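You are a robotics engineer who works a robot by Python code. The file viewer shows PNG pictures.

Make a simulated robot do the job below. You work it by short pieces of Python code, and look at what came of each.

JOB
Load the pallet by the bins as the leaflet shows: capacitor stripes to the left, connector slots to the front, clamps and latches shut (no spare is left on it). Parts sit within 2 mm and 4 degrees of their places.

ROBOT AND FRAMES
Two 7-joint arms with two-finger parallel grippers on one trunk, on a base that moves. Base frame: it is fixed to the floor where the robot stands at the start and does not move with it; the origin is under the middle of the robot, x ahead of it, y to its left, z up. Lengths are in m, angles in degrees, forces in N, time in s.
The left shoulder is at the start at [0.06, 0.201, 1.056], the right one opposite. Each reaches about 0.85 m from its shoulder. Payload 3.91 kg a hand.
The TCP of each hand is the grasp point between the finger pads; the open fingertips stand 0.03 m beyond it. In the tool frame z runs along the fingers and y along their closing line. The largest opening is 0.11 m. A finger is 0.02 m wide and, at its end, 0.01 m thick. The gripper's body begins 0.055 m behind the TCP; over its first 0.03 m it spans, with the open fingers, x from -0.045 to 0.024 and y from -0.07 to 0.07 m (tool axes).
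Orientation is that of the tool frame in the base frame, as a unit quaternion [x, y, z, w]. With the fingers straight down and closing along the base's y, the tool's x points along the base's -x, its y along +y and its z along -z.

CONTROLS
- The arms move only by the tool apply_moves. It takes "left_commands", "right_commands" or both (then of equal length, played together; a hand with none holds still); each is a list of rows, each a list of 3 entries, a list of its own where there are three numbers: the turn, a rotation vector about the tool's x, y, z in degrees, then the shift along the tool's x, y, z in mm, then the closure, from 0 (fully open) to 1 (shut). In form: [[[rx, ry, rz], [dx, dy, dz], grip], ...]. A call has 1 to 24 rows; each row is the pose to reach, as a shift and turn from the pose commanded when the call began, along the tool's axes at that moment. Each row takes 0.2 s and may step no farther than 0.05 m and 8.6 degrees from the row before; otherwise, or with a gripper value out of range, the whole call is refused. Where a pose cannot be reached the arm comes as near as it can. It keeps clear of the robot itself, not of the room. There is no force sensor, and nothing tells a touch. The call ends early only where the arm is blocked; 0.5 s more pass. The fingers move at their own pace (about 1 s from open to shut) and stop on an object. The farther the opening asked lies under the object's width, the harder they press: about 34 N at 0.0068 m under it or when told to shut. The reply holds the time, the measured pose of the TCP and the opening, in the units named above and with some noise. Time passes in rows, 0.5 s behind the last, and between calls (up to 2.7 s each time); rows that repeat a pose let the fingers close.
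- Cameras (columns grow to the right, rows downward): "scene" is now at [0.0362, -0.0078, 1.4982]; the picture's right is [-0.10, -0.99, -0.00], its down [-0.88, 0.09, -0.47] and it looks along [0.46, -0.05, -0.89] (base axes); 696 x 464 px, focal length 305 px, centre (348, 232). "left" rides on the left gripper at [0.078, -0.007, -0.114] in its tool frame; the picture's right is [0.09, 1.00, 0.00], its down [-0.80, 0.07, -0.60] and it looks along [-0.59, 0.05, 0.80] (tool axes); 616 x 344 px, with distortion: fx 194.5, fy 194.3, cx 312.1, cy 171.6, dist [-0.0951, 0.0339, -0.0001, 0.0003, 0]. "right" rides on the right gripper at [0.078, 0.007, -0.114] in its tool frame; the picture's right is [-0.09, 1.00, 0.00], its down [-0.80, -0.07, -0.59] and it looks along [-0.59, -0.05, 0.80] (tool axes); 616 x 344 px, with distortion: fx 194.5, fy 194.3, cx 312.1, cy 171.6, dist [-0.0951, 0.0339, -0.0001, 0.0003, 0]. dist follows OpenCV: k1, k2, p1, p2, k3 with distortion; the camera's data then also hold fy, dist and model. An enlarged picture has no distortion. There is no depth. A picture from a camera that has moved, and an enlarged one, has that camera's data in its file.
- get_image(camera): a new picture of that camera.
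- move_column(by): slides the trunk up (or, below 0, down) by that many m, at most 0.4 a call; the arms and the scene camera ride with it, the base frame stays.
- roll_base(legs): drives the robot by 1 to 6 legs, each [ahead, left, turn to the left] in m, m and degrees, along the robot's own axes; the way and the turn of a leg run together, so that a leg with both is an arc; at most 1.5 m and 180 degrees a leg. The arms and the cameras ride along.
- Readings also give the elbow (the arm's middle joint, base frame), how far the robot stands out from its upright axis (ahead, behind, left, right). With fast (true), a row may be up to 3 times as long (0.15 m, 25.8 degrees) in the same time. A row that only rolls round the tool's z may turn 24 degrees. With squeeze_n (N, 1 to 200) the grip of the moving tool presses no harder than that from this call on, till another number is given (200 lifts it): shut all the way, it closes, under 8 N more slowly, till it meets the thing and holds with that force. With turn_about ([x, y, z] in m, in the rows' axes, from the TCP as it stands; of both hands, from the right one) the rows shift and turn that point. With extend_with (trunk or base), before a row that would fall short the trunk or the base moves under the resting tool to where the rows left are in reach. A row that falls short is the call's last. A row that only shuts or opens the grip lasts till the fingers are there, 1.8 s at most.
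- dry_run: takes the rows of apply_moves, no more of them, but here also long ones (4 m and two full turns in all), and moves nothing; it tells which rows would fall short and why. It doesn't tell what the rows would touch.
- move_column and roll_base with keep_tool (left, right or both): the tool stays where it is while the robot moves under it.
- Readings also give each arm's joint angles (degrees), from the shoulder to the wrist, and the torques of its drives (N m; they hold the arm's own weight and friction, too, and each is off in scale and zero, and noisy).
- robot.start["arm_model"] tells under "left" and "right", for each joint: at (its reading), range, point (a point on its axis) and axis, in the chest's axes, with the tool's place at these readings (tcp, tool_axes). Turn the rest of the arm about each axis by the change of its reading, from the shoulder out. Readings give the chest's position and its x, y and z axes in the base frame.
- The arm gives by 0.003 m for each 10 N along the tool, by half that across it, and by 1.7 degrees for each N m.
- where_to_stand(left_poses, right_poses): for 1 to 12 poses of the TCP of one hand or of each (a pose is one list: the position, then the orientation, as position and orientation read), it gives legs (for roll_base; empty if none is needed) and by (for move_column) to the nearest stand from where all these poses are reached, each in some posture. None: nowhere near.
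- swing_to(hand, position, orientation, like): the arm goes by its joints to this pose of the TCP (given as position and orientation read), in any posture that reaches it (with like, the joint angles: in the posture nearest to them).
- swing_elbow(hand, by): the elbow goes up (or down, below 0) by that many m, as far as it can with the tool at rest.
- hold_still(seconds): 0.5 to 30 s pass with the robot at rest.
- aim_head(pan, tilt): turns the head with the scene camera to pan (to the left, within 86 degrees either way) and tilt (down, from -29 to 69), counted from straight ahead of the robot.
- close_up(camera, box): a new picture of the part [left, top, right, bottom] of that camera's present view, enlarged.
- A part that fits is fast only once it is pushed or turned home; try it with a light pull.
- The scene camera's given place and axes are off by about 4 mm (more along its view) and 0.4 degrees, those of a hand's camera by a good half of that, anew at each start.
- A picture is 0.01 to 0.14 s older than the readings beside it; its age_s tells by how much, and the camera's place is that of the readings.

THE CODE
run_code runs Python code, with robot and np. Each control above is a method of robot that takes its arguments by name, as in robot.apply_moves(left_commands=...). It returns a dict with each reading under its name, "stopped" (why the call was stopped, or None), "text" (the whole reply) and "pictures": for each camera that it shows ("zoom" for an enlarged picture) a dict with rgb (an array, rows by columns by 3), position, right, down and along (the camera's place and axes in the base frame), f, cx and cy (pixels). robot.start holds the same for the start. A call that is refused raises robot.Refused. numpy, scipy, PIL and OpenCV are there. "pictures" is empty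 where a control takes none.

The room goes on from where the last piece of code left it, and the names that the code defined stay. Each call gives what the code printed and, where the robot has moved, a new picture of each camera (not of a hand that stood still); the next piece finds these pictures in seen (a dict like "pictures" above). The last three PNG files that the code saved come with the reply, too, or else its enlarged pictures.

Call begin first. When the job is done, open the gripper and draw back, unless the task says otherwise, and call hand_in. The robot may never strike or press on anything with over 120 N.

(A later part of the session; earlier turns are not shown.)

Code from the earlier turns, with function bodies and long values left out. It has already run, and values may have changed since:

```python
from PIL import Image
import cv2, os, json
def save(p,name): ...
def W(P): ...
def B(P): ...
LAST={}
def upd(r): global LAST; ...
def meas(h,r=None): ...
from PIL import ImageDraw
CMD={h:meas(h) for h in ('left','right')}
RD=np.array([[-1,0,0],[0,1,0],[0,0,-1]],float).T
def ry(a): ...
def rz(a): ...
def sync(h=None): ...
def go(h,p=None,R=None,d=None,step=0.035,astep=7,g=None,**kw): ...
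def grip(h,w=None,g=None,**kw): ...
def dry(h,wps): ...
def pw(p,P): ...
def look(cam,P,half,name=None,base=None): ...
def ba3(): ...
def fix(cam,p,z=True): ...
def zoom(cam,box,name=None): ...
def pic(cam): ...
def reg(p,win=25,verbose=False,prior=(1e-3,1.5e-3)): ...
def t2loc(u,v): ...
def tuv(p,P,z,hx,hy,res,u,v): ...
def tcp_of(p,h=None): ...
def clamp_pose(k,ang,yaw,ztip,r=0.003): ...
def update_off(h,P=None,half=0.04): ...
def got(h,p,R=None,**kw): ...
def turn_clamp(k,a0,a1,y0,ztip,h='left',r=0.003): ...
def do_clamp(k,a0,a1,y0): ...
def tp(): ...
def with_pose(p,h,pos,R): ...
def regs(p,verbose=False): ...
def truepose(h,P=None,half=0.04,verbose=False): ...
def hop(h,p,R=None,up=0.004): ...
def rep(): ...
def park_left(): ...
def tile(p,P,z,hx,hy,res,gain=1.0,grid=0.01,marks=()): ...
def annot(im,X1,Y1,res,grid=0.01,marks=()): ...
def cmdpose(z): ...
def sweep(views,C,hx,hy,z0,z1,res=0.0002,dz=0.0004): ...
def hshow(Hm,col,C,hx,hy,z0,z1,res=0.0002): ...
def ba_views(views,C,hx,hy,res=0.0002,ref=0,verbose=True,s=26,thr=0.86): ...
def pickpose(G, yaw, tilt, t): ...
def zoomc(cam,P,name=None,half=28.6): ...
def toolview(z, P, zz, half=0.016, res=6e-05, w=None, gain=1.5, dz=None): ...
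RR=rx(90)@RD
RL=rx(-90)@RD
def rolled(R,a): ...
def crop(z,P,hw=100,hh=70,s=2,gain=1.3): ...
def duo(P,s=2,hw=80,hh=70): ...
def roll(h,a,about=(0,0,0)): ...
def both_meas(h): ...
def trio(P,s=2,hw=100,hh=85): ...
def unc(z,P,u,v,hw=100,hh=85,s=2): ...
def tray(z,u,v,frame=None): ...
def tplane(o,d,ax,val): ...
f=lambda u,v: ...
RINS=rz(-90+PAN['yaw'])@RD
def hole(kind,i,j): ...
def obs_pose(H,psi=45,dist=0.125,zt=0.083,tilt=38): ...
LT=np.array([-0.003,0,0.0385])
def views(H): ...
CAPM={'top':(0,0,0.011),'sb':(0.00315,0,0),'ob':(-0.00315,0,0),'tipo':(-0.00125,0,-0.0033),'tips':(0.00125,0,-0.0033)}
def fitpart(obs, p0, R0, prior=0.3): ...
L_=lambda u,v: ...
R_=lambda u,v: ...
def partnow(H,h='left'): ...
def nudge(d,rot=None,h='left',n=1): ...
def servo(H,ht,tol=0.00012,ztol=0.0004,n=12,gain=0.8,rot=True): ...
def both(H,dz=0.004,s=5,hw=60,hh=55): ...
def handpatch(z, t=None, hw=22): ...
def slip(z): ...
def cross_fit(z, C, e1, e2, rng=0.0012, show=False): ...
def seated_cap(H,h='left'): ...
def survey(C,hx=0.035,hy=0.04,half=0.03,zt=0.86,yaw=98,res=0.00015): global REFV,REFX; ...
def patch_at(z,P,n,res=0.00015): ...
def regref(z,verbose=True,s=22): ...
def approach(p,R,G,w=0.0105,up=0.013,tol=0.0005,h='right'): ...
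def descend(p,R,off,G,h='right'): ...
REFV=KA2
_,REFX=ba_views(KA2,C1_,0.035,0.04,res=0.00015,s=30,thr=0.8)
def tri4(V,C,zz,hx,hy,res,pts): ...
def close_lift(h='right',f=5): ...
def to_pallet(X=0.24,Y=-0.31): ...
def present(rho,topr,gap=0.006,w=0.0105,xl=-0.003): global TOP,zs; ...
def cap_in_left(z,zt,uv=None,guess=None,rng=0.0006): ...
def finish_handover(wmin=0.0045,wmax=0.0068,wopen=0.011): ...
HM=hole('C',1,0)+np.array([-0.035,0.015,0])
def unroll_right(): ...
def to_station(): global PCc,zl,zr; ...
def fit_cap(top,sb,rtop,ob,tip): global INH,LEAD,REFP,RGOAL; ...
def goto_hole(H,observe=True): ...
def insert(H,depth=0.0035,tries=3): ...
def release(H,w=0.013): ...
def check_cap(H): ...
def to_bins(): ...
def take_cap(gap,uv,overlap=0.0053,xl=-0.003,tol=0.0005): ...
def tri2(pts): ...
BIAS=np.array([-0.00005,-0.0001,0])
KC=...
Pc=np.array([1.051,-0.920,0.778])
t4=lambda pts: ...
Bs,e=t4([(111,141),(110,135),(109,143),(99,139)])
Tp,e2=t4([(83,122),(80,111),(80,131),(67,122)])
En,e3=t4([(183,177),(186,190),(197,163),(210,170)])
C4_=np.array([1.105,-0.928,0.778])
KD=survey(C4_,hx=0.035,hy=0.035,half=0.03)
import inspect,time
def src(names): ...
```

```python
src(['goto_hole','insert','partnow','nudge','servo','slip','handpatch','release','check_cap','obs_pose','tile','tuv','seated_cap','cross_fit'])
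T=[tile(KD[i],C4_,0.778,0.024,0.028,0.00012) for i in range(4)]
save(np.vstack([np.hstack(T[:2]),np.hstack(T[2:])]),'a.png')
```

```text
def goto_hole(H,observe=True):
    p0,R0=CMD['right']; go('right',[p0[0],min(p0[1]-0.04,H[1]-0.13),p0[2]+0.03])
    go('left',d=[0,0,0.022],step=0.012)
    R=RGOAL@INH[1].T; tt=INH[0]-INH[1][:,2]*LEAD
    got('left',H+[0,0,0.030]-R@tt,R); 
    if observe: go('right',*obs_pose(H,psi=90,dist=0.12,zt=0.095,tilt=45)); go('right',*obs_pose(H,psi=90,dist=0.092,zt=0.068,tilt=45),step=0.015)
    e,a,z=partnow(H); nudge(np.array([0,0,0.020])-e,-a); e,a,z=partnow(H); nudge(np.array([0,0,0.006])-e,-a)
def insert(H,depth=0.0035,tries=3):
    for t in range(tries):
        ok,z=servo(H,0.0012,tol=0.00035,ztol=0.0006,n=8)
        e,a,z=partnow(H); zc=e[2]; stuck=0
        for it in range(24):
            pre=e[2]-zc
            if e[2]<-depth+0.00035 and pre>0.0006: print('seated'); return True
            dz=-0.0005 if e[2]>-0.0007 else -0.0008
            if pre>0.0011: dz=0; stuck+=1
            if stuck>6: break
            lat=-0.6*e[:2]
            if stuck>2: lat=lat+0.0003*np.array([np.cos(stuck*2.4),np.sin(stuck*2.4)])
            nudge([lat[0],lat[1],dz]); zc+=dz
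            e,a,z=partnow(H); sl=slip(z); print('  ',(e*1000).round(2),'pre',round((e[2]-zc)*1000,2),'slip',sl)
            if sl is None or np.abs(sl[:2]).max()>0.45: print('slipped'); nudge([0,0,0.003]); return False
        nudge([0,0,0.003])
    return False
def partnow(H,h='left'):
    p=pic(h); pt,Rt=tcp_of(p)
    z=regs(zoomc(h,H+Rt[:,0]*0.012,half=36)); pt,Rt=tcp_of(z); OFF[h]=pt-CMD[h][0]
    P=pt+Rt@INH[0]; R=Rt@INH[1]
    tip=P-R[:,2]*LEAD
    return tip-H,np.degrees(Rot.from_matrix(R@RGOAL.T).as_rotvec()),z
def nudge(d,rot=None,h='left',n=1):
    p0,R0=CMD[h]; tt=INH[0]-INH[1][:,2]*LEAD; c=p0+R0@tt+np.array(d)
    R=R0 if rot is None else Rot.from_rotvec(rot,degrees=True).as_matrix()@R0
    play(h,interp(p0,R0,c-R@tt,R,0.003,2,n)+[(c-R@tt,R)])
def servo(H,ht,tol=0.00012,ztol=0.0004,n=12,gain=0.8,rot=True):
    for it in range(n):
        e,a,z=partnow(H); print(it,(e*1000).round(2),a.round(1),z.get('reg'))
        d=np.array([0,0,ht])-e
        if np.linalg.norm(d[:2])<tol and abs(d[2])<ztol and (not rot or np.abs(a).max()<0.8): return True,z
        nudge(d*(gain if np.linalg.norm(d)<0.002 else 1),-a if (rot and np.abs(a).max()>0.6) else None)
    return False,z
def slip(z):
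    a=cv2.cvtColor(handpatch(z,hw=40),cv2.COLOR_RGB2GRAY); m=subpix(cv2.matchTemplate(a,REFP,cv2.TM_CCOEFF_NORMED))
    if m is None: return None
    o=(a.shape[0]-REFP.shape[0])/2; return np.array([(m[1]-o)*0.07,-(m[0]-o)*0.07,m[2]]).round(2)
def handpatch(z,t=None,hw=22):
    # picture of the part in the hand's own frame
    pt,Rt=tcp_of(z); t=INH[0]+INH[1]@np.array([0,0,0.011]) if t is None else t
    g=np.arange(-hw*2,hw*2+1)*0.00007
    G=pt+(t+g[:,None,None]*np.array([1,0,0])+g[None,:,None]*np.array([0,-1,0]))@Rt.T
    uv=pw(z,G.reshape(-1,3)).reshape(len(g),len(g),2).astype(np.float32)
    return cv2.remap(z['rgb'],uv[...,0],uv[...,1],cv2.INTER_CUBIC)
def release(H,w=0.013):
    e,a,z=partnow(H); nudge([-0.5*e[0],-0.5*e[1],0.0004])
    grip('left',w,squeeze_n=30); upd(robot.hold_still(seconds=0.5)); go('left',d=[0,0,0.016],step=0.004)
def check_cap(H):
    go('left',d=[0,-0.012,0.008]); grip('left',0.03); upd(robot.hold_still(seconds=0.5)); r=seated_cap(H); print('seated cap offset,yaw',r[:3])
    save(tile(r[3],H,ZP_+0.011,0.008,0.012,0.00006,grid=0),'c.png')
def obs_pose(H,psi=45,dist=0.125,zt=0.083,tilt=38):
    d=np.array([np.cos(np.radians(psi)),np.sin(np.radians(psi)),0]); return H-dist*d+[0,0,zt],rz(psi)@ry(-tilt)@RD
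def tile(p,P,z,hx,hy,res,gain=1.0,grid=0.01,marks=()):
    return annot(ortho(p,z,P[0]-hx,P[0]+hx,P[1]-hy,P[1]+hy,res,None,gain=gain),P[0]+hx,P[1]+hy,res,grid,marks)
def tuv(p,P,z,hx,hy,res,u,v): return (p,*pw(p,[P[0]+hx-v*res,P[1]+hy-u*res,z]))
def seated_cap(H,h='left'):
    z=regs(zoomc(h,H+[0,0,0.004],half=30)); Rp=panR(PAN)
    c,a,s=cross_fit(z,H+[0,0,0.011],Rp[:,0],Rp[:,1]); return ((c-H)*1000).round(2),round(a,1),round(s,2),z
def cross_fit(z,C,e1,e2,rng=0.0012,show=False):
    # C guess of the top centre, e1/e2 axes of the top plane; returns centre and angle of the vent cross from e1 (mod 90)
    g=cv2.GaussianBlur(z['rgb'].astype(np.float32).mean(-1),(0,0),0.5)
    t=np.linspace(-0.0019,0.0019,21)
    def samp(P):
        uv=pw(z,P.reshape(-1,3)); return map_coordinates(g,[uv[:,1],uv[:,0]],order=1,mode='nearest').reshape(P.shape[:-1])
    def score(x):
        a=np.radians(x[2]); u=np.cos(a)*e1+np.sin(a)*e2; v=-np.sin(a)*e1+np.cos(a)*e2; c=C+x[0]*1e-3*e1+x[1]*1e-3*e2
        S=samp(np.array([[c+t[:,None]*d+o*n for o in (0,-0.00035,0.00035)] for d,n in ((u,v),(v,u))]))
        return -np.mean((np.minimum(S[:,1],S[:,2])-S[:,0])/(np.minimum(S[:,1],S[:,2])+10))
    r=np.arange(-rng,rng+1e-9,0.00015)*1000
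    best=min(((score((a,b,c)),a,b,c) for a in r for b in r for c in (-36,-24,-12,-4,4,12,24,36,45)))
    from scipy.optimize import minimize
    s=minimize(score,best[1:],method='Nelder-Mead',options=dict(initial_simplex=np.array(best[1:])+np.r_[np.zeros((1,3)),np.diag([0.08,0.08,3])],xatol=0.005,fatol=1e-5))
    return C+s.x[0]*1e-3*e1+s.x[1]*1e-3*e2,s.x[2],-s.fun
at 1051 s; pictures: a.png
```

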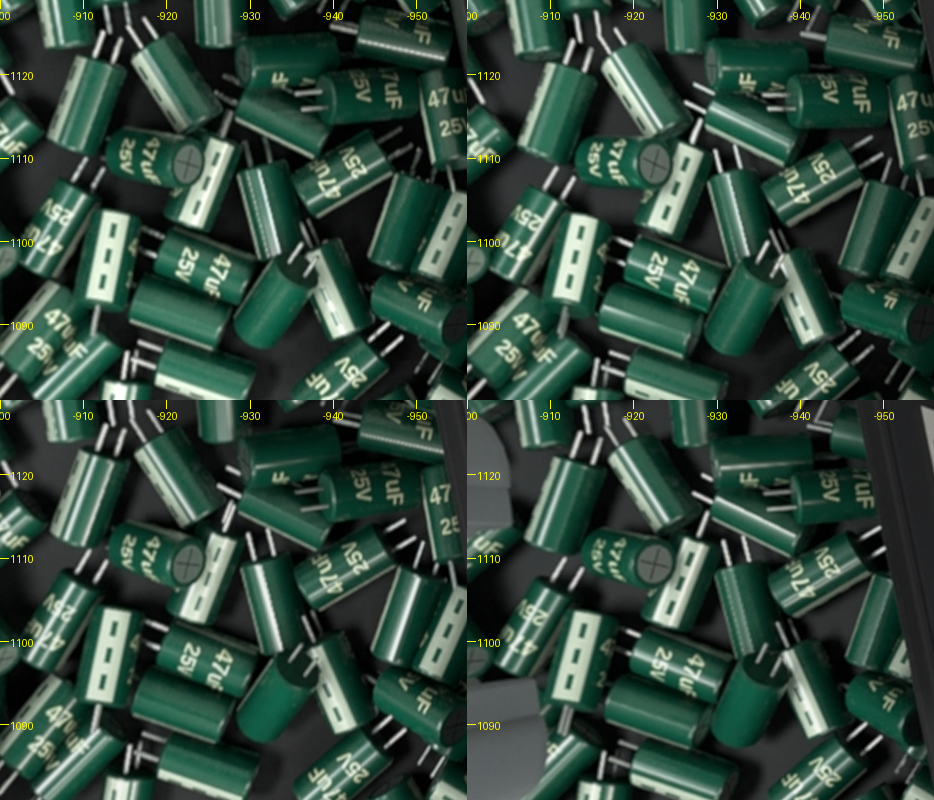

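```python
t4=lambda pts: tri4(KD,C4_,0.778,0.024,0.028,0.00012,pts)
print(t4([(297,272),(293,272),(293,271),(293,272)]))
print(t4([(310,249),(307,246),(308,247),(305,247)]))
print(t4([(188,162),(187,161),(189,164),(187,164)]))
C5_=np.array([1.094,-0.9335,0.779])
T=[tile(KD[i],C5_,0.779,0.011,0.013,0.000055,gain=1.5,grid=0.005) for i in range(4)]
save(np.vstack([np.hstack(T[:2]),np.hstack(T[2:])]),'a.png')
print(RR.round(2),RL.round(2),RINS.round(2),LT,CAPM,BIAS,HM)
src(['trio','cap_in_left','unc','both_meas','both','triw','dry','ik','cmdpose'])
```

```text
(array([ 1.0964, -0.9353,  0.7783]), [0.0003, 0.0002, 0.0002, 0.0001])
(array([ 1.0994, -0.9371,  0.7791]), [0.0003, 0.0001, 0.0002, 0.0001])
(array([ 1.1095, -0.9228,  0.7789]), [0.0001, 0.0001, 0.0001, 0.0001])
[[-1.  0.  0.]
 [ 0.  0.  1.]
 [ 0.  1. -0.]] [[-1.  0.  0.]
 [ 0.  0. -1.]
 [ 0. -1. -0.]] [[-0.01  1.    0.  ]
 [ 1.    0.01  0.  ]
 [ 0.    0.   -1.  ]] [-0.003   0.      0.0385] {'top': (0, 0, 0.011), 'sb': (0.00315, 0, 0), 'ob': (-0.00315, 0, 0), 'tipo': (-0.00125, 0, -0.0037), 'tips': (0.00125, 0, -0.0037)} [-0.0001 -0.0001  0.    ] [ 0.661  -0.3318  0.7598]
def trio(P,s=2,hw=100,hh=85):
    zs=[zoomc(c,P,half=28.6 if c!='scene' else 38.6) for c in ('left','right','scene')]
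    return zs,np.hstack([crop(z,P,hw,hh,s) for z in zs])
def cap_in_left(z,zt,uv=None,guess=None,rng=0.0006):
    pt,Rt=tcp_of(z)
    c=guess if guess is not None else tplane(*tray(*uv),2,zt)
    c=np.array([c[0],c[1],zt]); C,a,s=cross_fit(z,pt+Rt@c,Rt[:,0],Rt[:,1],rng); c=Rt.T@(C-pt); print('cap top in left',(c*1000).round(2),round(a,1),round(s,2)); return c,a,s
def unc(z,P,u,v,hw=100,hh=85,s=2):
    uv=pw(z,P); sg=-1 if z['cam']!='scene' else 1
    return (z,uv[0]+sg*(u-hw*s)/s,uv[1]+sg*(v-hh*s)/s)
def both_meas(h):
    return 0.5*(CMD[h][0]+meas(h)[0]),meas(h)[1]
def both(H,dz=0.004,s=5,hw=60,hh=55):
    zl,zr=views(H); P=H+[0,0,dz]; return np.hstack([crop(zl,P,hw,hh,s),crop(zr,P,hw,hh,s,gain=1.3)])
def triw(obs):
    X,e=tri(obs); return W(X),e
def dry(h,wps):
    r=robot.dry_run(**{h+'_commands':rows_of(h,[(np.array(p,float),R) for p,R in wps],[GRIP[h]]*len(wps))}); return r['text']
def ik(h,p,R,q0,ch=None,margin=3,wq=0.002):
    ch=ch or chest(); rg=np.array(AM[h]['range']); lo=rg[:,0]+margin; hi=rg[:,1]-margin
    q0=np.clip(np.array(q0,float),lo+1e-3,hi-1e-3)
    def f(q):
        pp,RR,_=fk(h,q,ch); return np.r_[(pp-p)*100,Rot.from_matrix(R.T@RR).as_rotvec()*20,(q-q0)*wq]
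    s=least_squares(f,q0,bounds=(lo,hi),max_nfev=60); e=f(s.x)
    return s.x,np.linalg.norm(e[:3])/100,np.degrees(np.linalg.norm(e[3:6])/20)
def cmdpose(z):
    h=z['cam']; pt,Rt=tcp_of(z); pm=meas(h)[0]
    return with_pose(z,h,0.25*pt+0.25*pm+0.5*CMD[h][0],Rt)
at 1051 s; pictures: a.png
```

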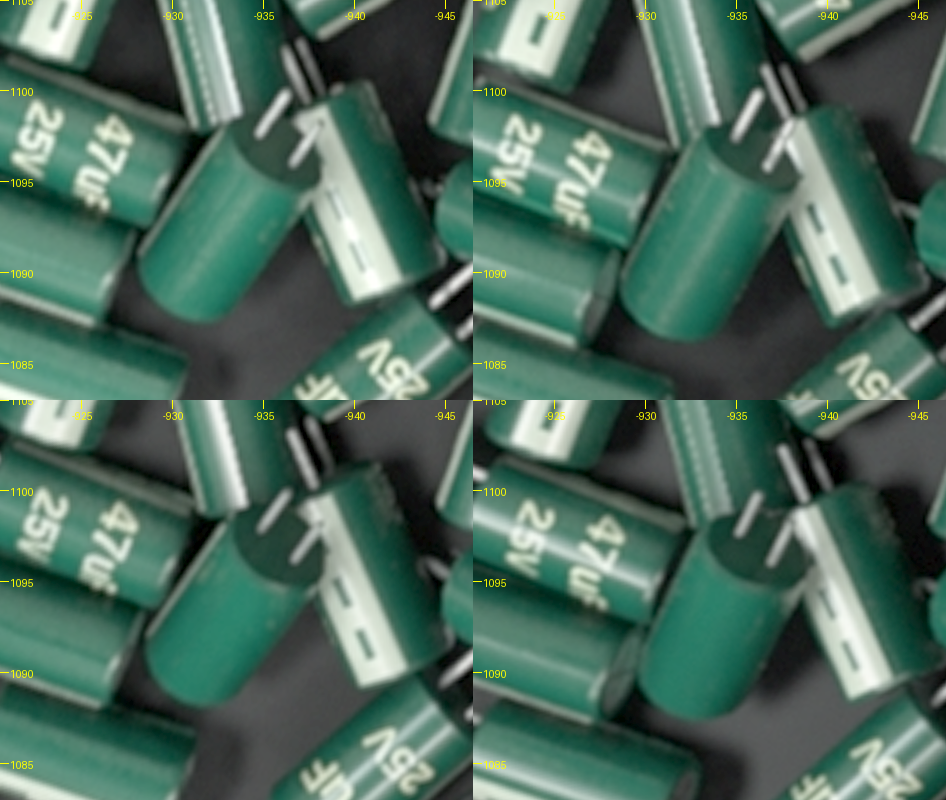

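```python
def capwire(Bc,a):
    a=np.array(a,float); a/=np.linalg.norm(a); u=np.cross(a,[0,0,1.]); u/=np.linalg.norm(u); v=np.cross(a,u); t=np.linspace(0,2*np.pi,33)
    ring=0.00315*(np.cos(t)[:,None]*u+np.sin(t)[:,None]*v)
    return [Bc+ring,Bc+0.011*a+ring]
def tilew(p,P,z,hx,hy,res,wires,gain=1.5,grid=0.005,col=(255,0,255)):
    im=Image.fromarray(tile(p,P,z,hx,hy,res,gain=gain,grid=grid)); D=ImageDraw.Draw(im); c=W(p['position'])
    for w_ in wires:
        w_=np.array(w_); Q=c+(w_-c)*((z-c[2])/(w_[:,2]-c[2]))[:,None]
        D.line([((P[1]+hy-q[1])/res,(P[0]+hx-q[0])/res) for q in Q],fill=col)
    return np.array(im)
def dirv(hd,el): hd,el=np.radians([hd,el]); return np.array([np.cos(hd)*np.cos(el),np.sin(hd)*np.cos(el),np.sin(el)])
B3=np.array([1.0965,-0.9354,0.7783]); a3=dirv(146,-33)
T=[tilew(KD[i],C5_,0.779,0.011,0.013,0.000055,capwire(B3,a3)) for i in range(4)]
save(np.vstack([np.hstack(T[:2]),np.hstack(T[2:])]),'a.png')
p=pic('scene'); save(cv2.resize(p['rgb'],None,fx=1.6,fy=1.6,interpolation=cv2.INTER_CUBIC),'b.png')
print(LAST['right_joints'] if 'right_joints' in LAST else LAST.keys())
```

```text
dict_keys(['stopped', 'text', 'time', 'left_position', 'left_orientation', 'left_width', 'left_joint angles', 'left_joint torques', 'left_elbow', 'right_position', 'right_orientation', 'right_width', 'right_joint angles', 'right_joint torques', 'right_elbow', 'trunk travel left (down, up)', 'robot x, y, heading', 'stands out', 'chest position', 'chest axes', 'head pan, tilt', 'pictures'])
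at 1051 s; pictures: a.png, b.png
```

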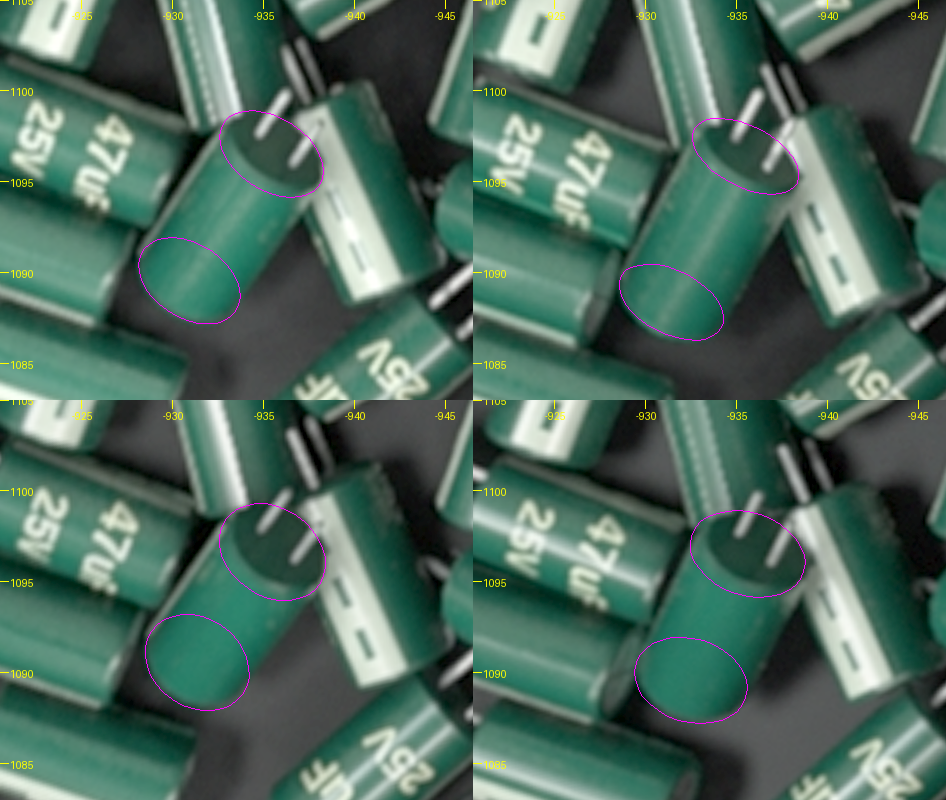

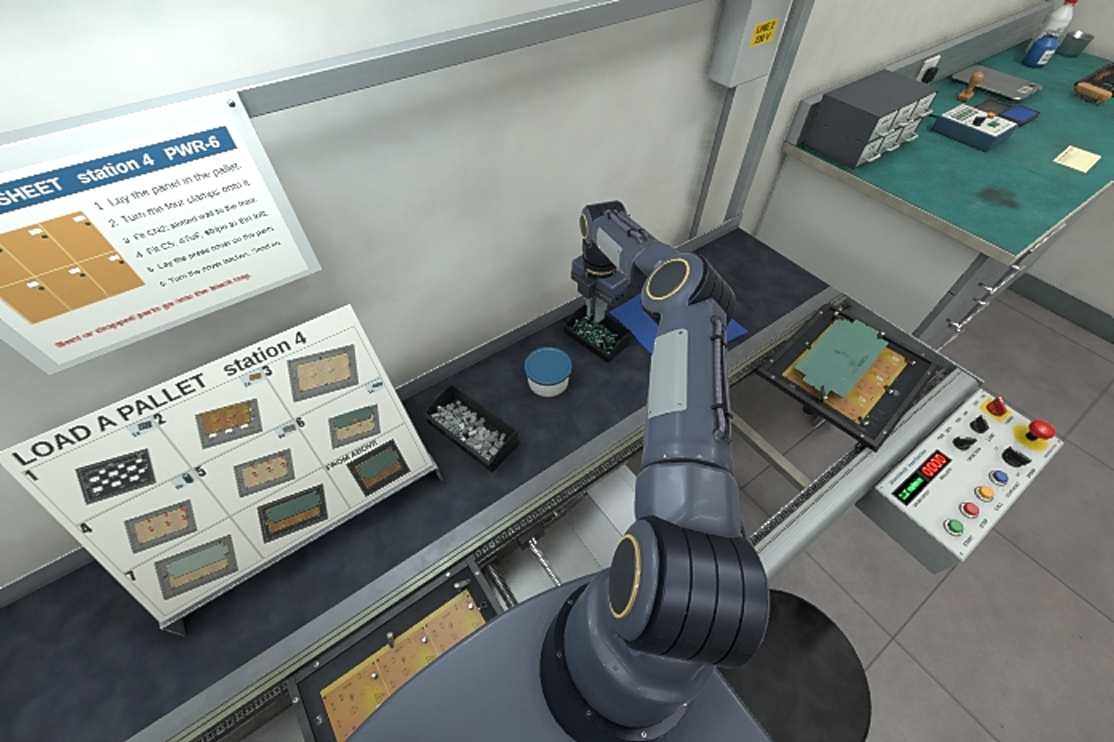

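```python
R3=rz(-34)@RD
print(LAST['right_joint angles'])
print(dry('right',[([1.07,-0.92,0.88],rz(30)@RD),([1.07,-0.92,0.88],R3),([1.11,-0.94,0.86],R3),([1.097,-0.936,0.805],R3)]))
```

```text
[40.1, 70.7, 31.9, 32.6, -49.4, 73.7, -117.8]
every row is in reach
at 1051 s; pictures: scene
```

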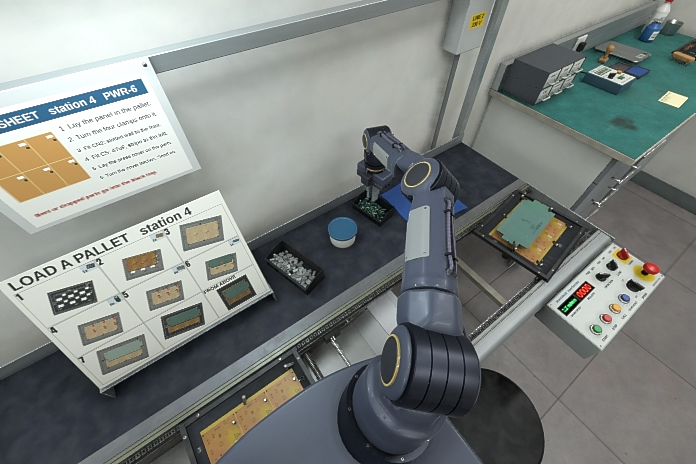

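```python
def survey2(C,offs,yaw,zt=0.86,hx=0.03,hy=0.03,half=0.03,res=0.00015,tilt=0):
    global REFV,REFX
    V=[]
    for o in offs:
        go('right',[C[0]+o[0],C[1]+o[1],zt+(o[2] if len(o)>2 else 0)],rz(yaw)@ry(-tilt)@RD); upd(robot.hold_still(seconds=0.5)); V.append(cmdpose(look('right',C,half)))
    V2,Xs=ba_views(V,C,hx,hy,res=res,s=30,thr=0.8); print(len(Xs),np.percentile(Xs[:,2],[2,10,50,90,98])); REFV,REFX=V2,Xs; return V2
go('right',[1.06,-0.92,0.88],rz(30)@RD); go('right',[1.07,-0.92,0.88],R3)
KE=survey2(C5_,[(0.005,-0.004),(0.018,-0.04),(0.018,0.02),(-0.015,-0.025)],-34,zt=0.86)
T=[tilew(KE[i],C5_,0.779,0.011,0.013,0.000055,capwire(B3,a3)) for i in range(4)]
save(np.vstack([np.hstack(T[:2]),np.hstack(T[2:])]),'a.png')
```

```text
STOP right None err [-0.0021  0.0079  0.0012]
time: 1057.9
left_position: [0.7726, -0.3538, 1.1001]
left_orientation: [0.202, 0.979, 0.0, -0.001]
left_width: 0.0302
left_joint angles: [-3.3, -2.1, -22.6, 111.6, -21.8, 65.1, -10.4]
left_joint torques: [-1.53, -3.54, 2.33, -4.6, 0.02, -0.03, -0.17]
left_elbow: [0.4983, -0.2871, 1.438]
right_posit
Traceback (most recent call last):
  File "code131", line 9, in <module>
    KE=survey2(C5_,[(0.005,-0.004),(0.018,-0.04),(0.018,0.02),(-0.015,-0.025)],-34,zt=0.86)
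  File "code131", line 6, in survey2
    go('right',[C[0]+o[0],C[1]+o[1],zt+(o[2] if len(o)>2 else 0)],rz(yaw)@ry(-tilt)@RD); upd(robot.hold_still(seconds=0.5)); V.append(cmdpose(look('right',C,half)))
    ~~^^^^^^^^^^^^^^^^^^^^^^^^^^^^^^^^^^^^^^^^^^^^^^^^^^^^^^^^^^^^^^^^^^^^^^^^^^^^^^^^^
  File "code10", line 37, in go
    return play(h,poses,[GRIP[h] if g is None else g]*len(poses),**kw)
  File "code10", line 28, in play
    print('STOP',h,r['stopped'],'err',(pm-ps[-1][0]).round(4)); print(r['text'][:300]); sync(h); raise RuntimeError('move stopped')
                                                                                                 ^^^^^^^^^^^^^^^^^^^^^^^^^^^^^^^^^^
RuntimeError: move stopped
at 1058 s; pictures: scene, right, 2057_zoom.png
```

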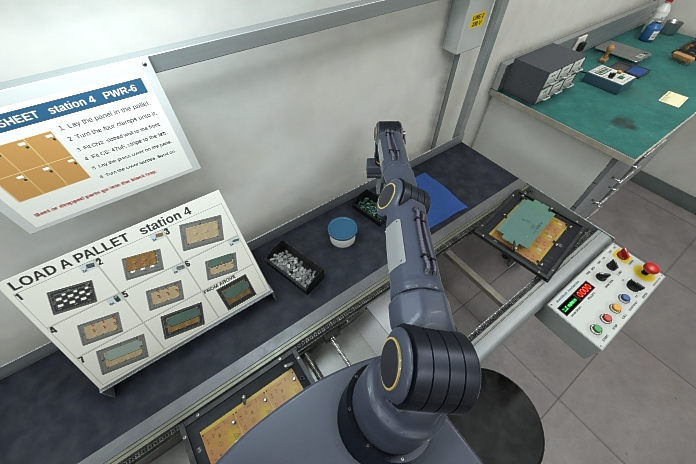

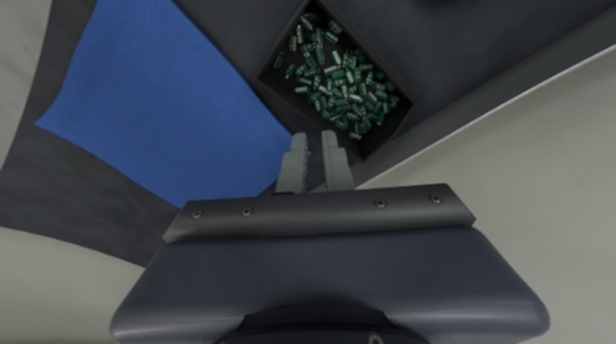

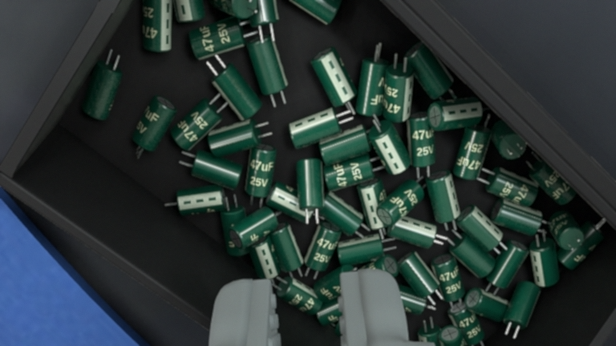

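```python
print(LAST['text'][300:]); print(CMD['right'][0])
KE=survey2(C5_,[(0.005,-0.004),(-0.012,-0.03),(0.015,0.025),(-0.025,0.015)],-34,zt=0.86)
print(LAST['right_joint angles'])
T=[tilew(KE[i],C5_,0.779,0.011,0.013,0.000055,capwire(B3,a3)) for i in range(4)]
save(np.vstack([np.hstack(T[:2]),np.hstack(T[2:])]),'a.png')
```

```text
ion: [0.6351, -1.327, 0.8612]
right_orientation: [0.479, 0.878, -0.001, 0.002]
right_width: 0.012
right_joint angles: [35.1, 81.8, 15.5, 2.9, -31.9, 83.7, -0.9]
right_joint torques: [-7.39, -21.99, -0.44, -3.49, -0.25, -0.08, 0.12]
right_elbow: [0.4712, -1.0639, 1.1003]
right hand out of reach, approached as far as the arm can: row 2 (row 2: joint 4 at its end (1 is at the shoulder); short by 0.01 m and 0.0 degrees)
right joints allow a turn about the tool's z of: [170.0, -170.0]
trunk travel left (down, up): [-0.565, 0.025]
robot x, y, heading: [0.323, -0.5627, -23.9]
stands out: [0.644, 0.287, 0.427, 0.634]
chest position: [0.3269, -0.5623, 1.1203]
chest axes: [[0.9147, -0.4042, -0.0018], [0.4042, 0.9147, 0.0005], [0.0014, -0.0012, 1.0]]
head pan, tilt: [-35.0, 52.0]
[ 1.1099 -0.9656  0.8612]
tracks 253 213 [253. 251. 239. 145.] med err mm 0.04037416136026903 shifts [0.3698 0.2899 0.211  0.2002]
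213 [0.7738 0.7748 0.7767 0.7791 0.7807]
[40.0, 61.5, 16.1, 49.4, -35.1, 63.0, 14.8]
at 1064 s; pictures: scene, right, a.png
```

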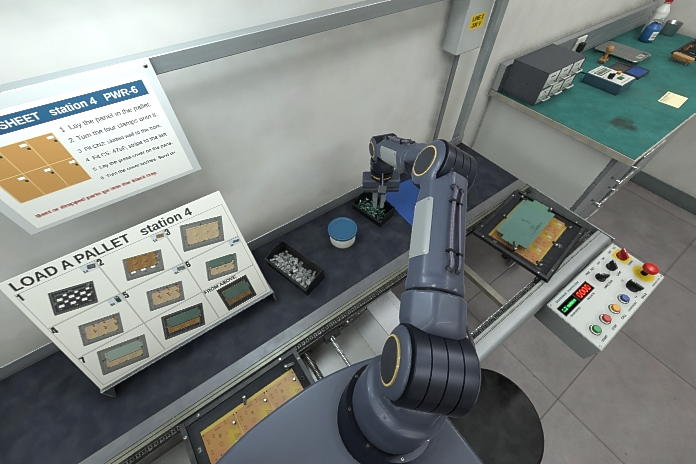

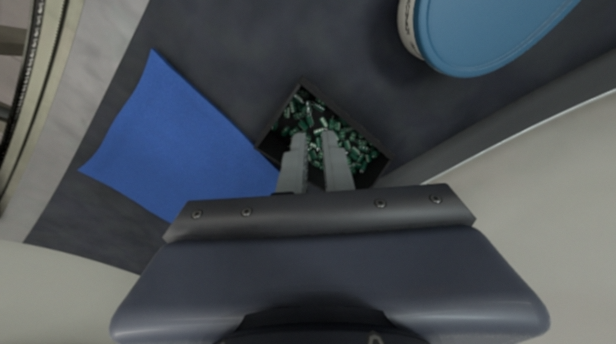

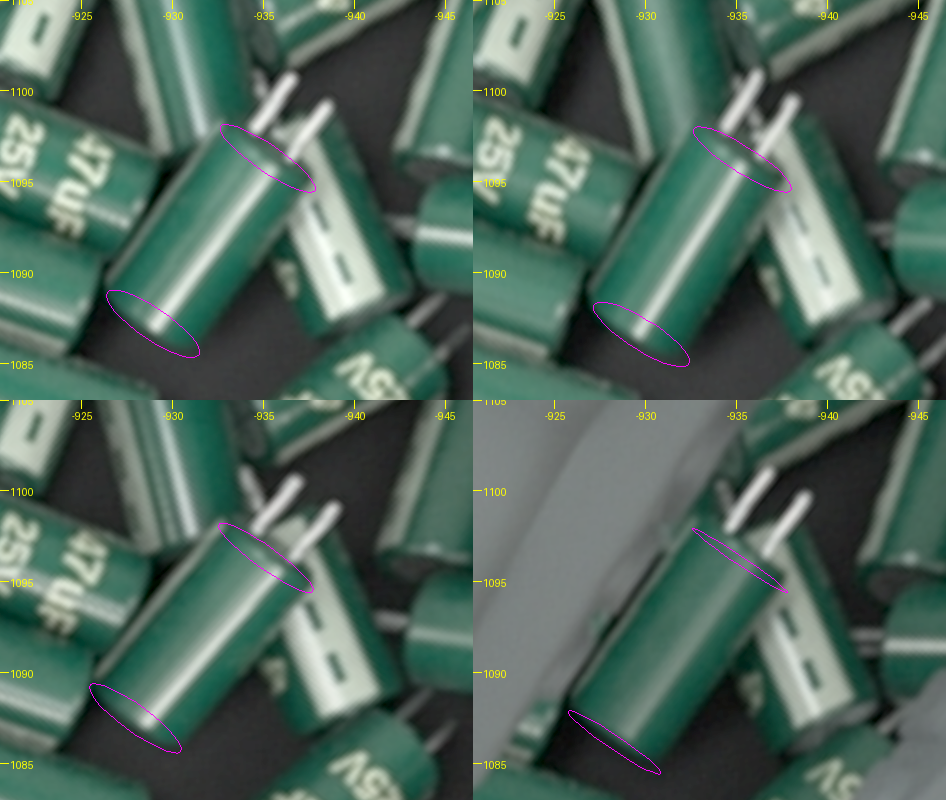

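```python
go('right',d=[0,0,0.03]); upd(robot.move_column(by=-0.03)); sync()
G=B3+0.0043*a3; print(G)
p,R=pickpose(G,-34,0,[0.009,0,0.030]); print(p)
off,z=approach(p,R,G,w=0.0105)
print(LAST['right_joint angles'])
save(toolview(z,G,0.777),'a.png')
```

```text
[ 1.0935 -0.9334  0.776 ]
[ 1.101  -0.9384  0.806 ]
regref 161 167 rms 0.0725 [ 0.53 -0.87 -0.95]
regref 162 167 rms 0.0725 [ 0.4  -1.12 -1.  ]
[37.8, 71.8, 17.2, 28.4, -34.5, 71.6, 7.9]
at 1071 s; pictures: scene, right, left, a.png
```

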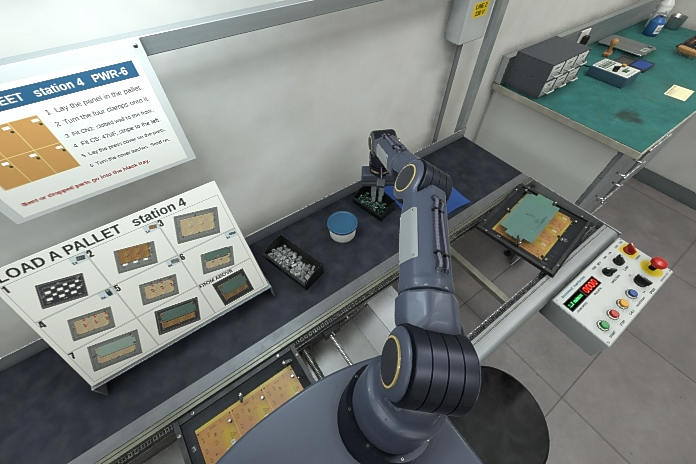

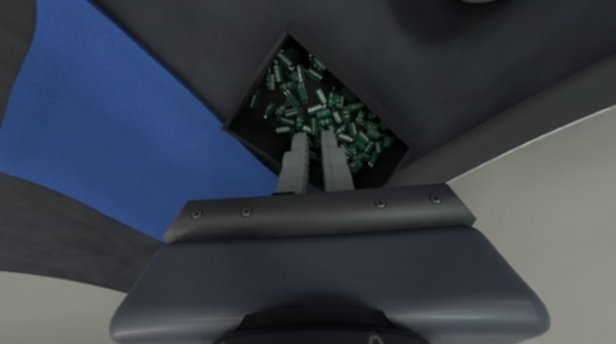

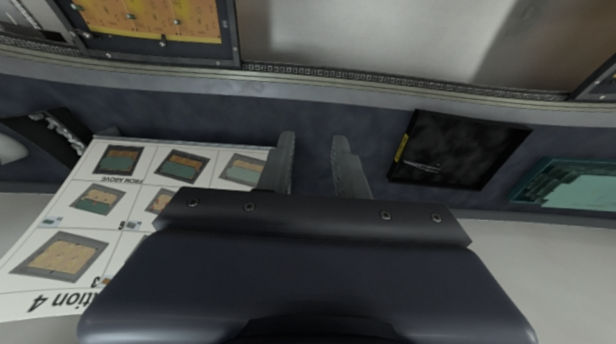

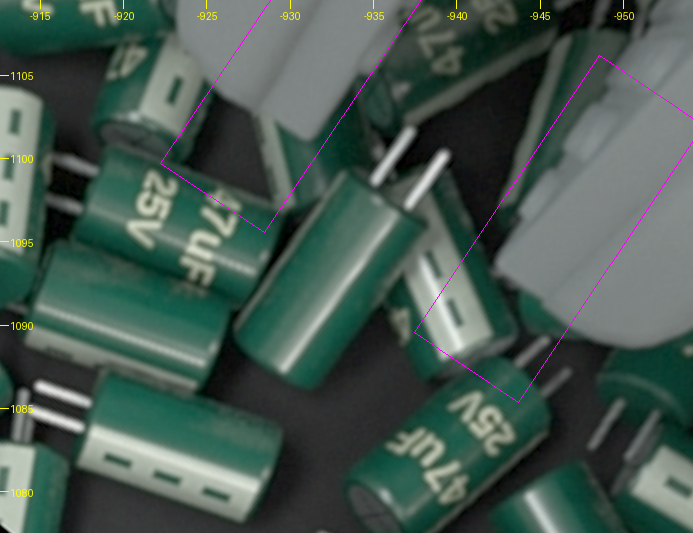

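```python
z,e=descend(p,R,off,G)
save(np.hstack([toolview(z,G,0.777,half=0.012),crop(z,G,100,100,2)]),'a.png')
```

```text
regref 140 155 rms 0.1625 [ 0.59 -1.92  4.29]
at depth err [ 0.19 -0.79  5.28]
at 1073 s; pictures: scene, right, a.png
```

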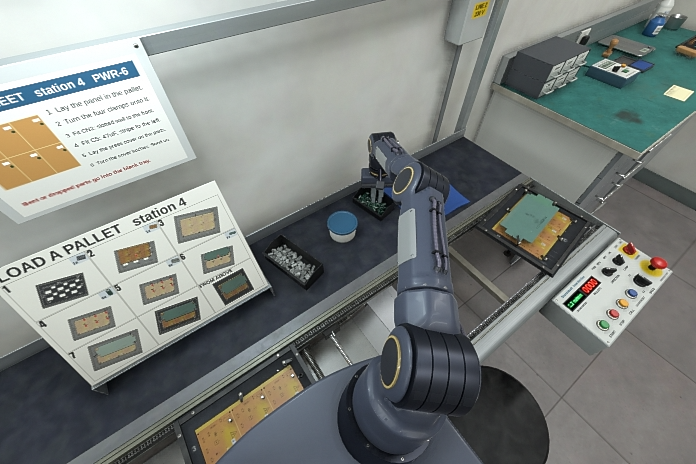

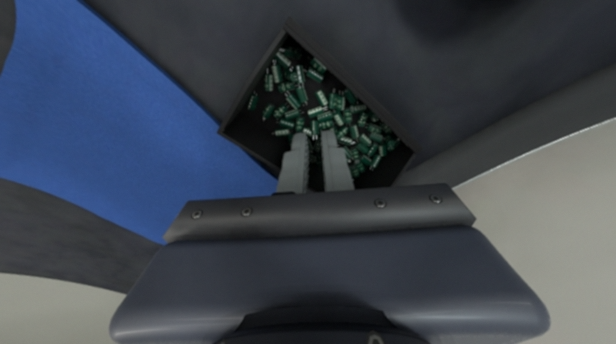

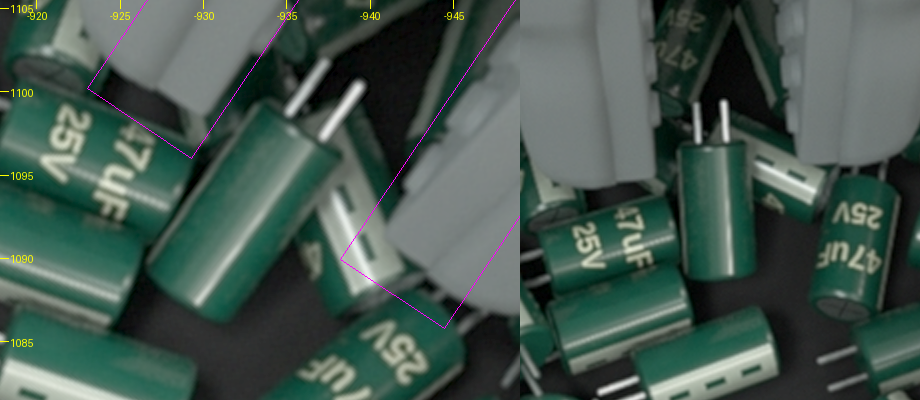

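```python
go('right',d=[0,0,0.015],step=0.005)
Cc=np.array([1.102,-0.936,0.778])
Hm,col=sweep(KD[:3],Cc,0.022,0.026,0.768,0.788,res=0.0001)
im=hshow(Hm,col,Cc,0.022,0.026,0.770,0.785,res=0.0001)
I=Image.fromarray(im); D=ImageDraw.Draw(I)
for k in (0,520):
  for s in (1,-1):
    Q=[p+R@np.array([x,s*y,0.03]) for x,y in [(0.01,0.00525),(0.01,0.0128),(-0.01,0.0128),(-0.01,0.00525),(0.01,0.00525)]]
    D.line([(k+(Cc[1]+0.026-q[1])/0.0001,(Cc[0]+0.022-q[0])/0.0001) for q in Q],fill=(255,0,255))
I.save('a.png')
```

```text
at 1074 s; pictures: scene, right, a.png
```

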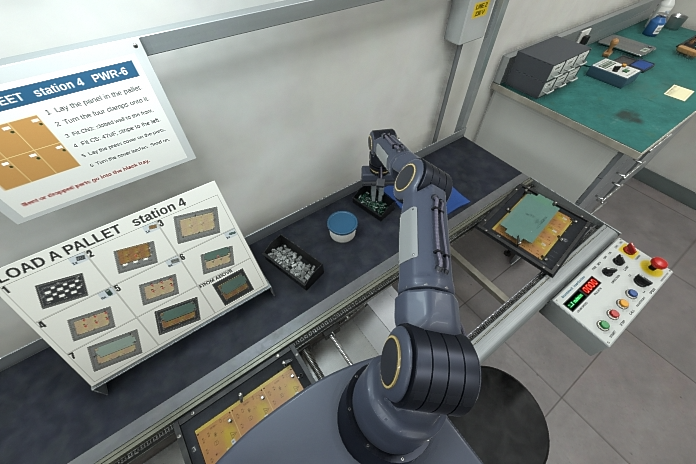

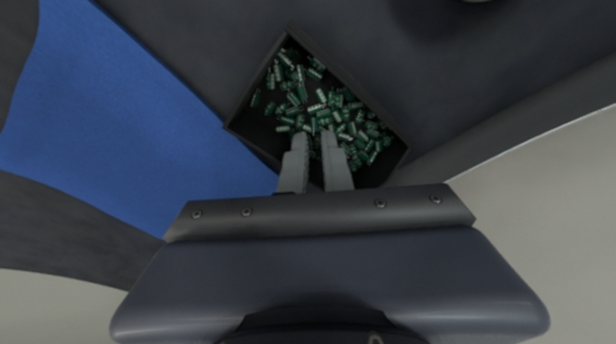

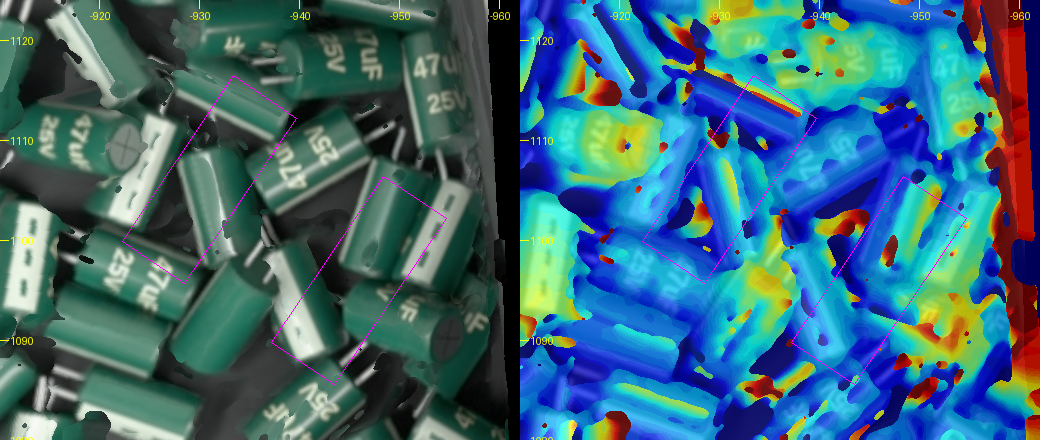

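```python
G=B3+0.0042*a3
p,R=pickpose(G,-34,33,[0.0095,0,0.029]); print(p)
print(dry('right',[(p+[0,0,0.06],R),(p,R)]))
go('right',d=[0,0,0.04]); go('right',p+[0,0,0.06],R); grip('right',0.009,squeeze_n=30)
go('right',p+[0,0,0.025],R,step=0.012); go('right',p+[0,0,0.012],R,step=0.005); upd(robot.hold_still(seconds=0.5))
def wcrop(z,P,wires,hw=100,hh=70,s=3,gain=1.3,cols=None):
    im=Image.fromarray(crop(z,P,hw,hh,s,gain)); D=ImageDraw.Draw(im); c=pw(z,P); sg=-1 if z['cam']!='scene' else 1
    for k,w_ in enumerate(wires):
        uv=pw(z,np.array(w_)).reshape(-1,2); D.line([tuple(sg*(q-c)*s+[hw*s,hh*s]) for q in uv],fill=(255,0,255) if cols is None else cols[k])
    return np.array(im)
z=cmdpose(zoomc('right',G)); print((tcp_of(z)[0]-CMD['right'][0])*1000, LAST['right_joint angles'])
save(wcrop(z,G,capwire(B3,a3),130,100,3),'a.png')
```

```text
[ 1.0871 -0.9291  0.8055]
every row is in reach
[-0.0314  0.2714 -0.6137] [29.5, 53.8, -9.7, 77.2, -52.8, 7.4, 46.3]
at 1080 s; pictures: scene, right, a.png
```

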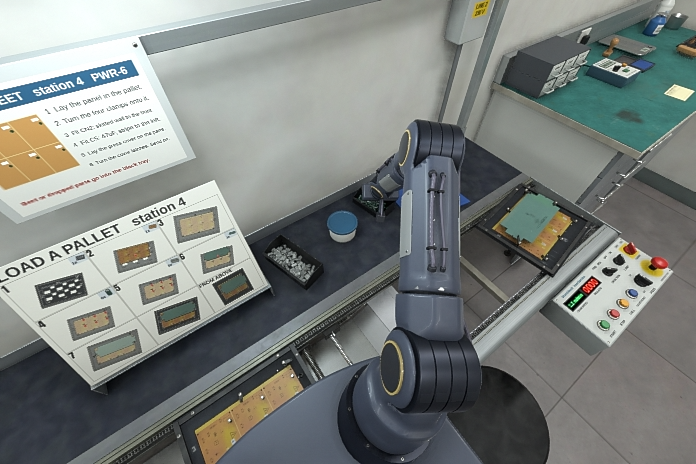

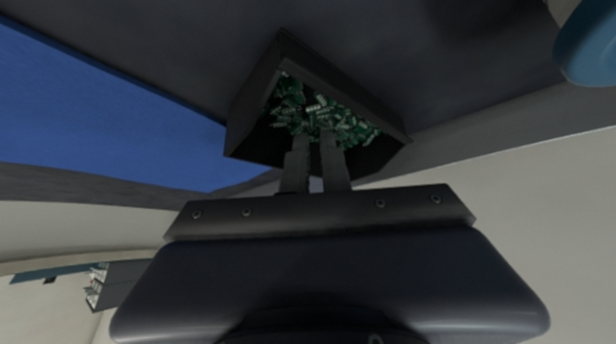

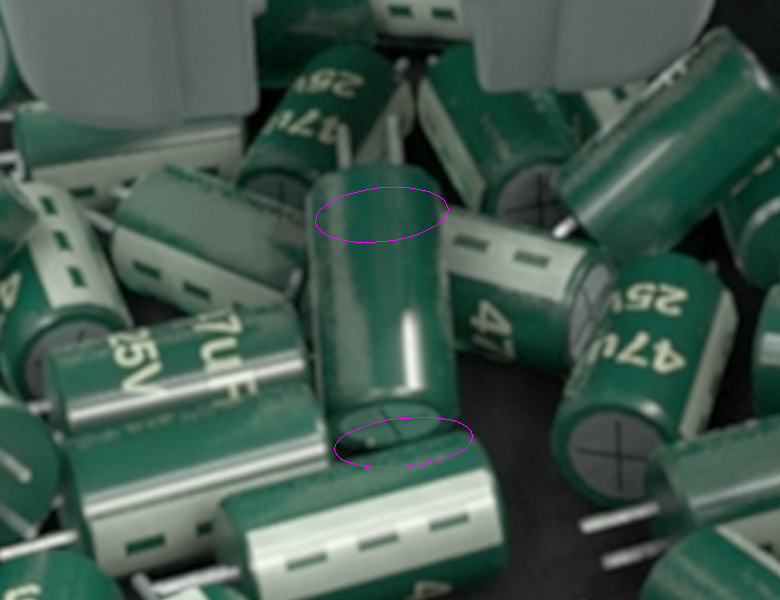

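```python
off=np.array([0.0001,-0.0006,-0.0011]); ims=[]
for up in (0.004,0.0):
    go('right',p-off+[0,0,up],R,step=0.002); upd(robot.hold_still(seconds=0.5))
    z=zoomc('right',G); z=with_pose(z,'right',p+[0,0,up],tcp_of(z)[1]); print((meas('right')[0]-CMD['right'][0])*1000)
    ims.append(wcrop(z,G,capwire(B3,a3),85,100,3))
save(np.hstack(ims),'a.png')
```

```text
[-1.1221 -0.825  -0.108 ]
[-0.2291 -0.8744 -0.608 ]
at 1083 s; pictures: scene, right, a.png
```

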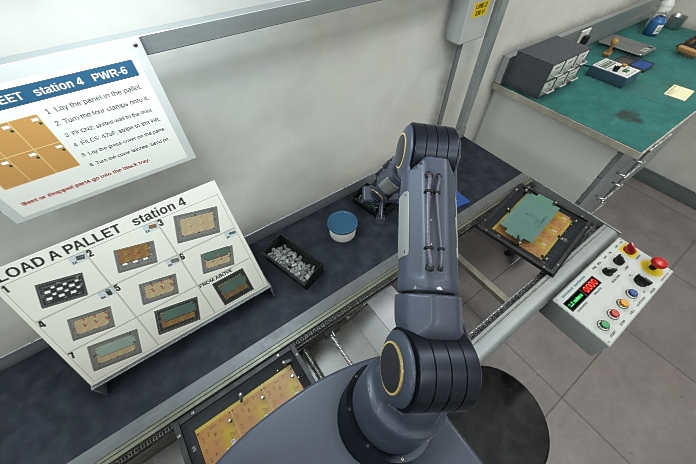

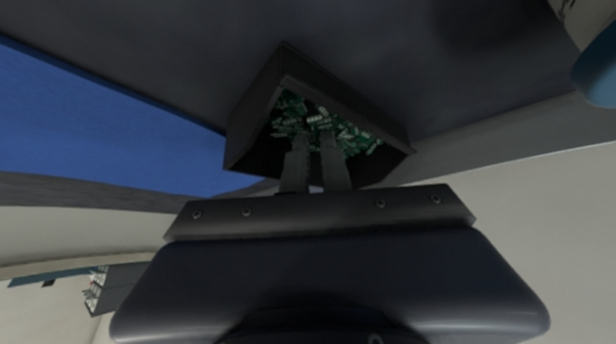

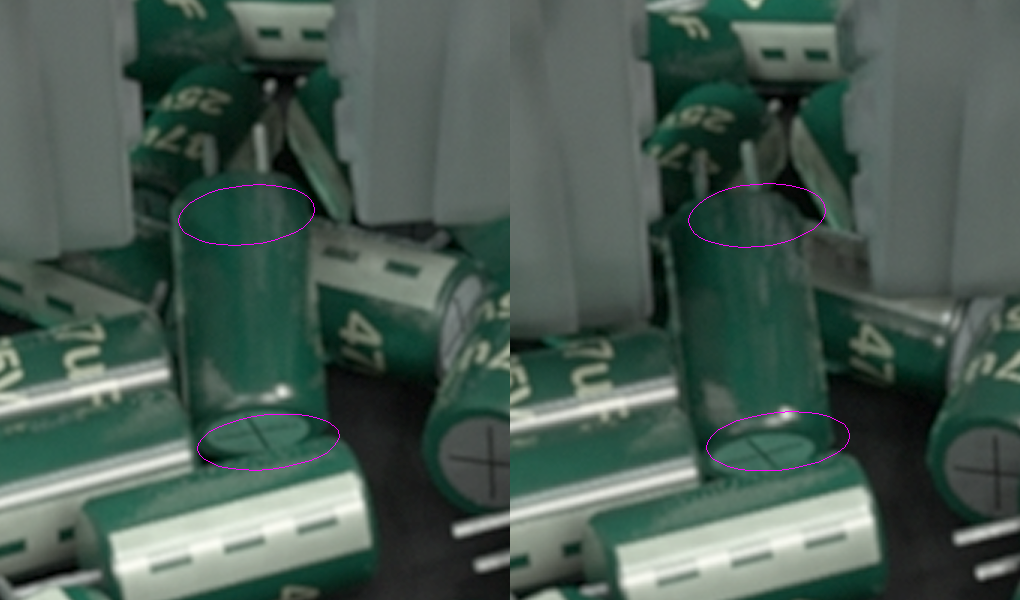

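```python
go('right',d=R[:,1]*0.0007+R[:,2]*0.0003); upd(robot.hold_still(seconds=0.5))
z=close_lift()
```

```text
w 0.005 0.0058
0.0058
at 1088 s; pictures: scene, right, a.png
```

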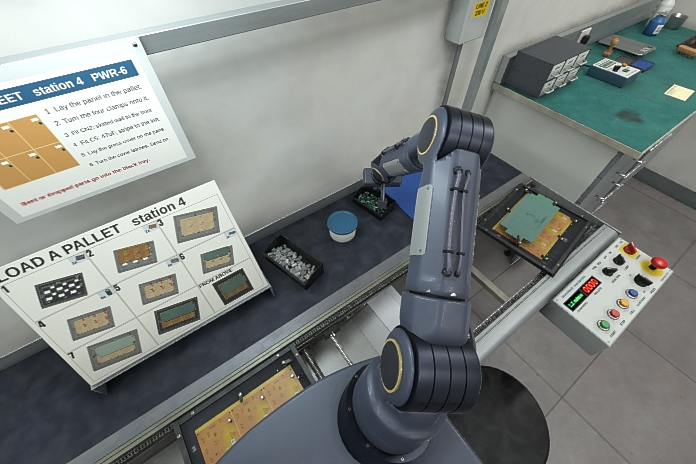

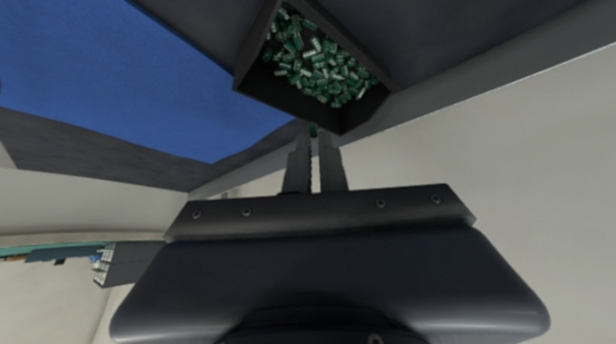

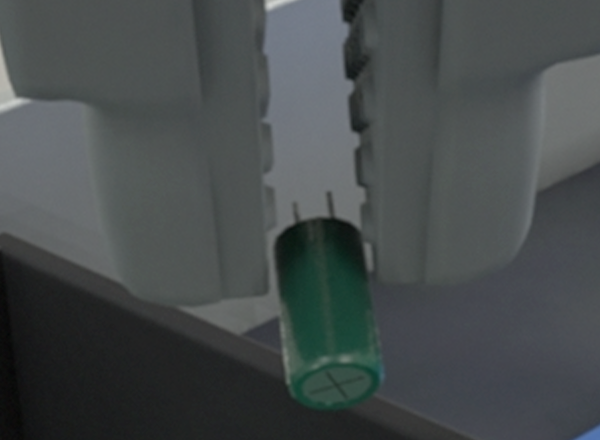

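```python
go('right',d=[0,0,0.05]); upd(robot.move_column(by=0.03)); sync()
to_pallet(); print(LAST['right_width'])
HC=np.array([0.70,-0.31,0.96])
R_r=rz(-45)@RR; R_l=rz(45)@RL@rz(-90)
print(dry('right',[(HC-R_r@[0.0163,0,0.029]+[0,-0.03,0.02],R_r),(HC-R_r@[0.0163,0,0.029],R_r)]))
print(dry('left',[(HC-R_l@[-0.003,0,0.13],R_l),(HC-R_l@[-0.003,0,0.03],R_l)]))
```

```text
base [ 0.2398 -0.3062  0.4   ] None
0.0058
every row is in reach
every row is in reach
at 1098 s; pictures: scene, right, left
```

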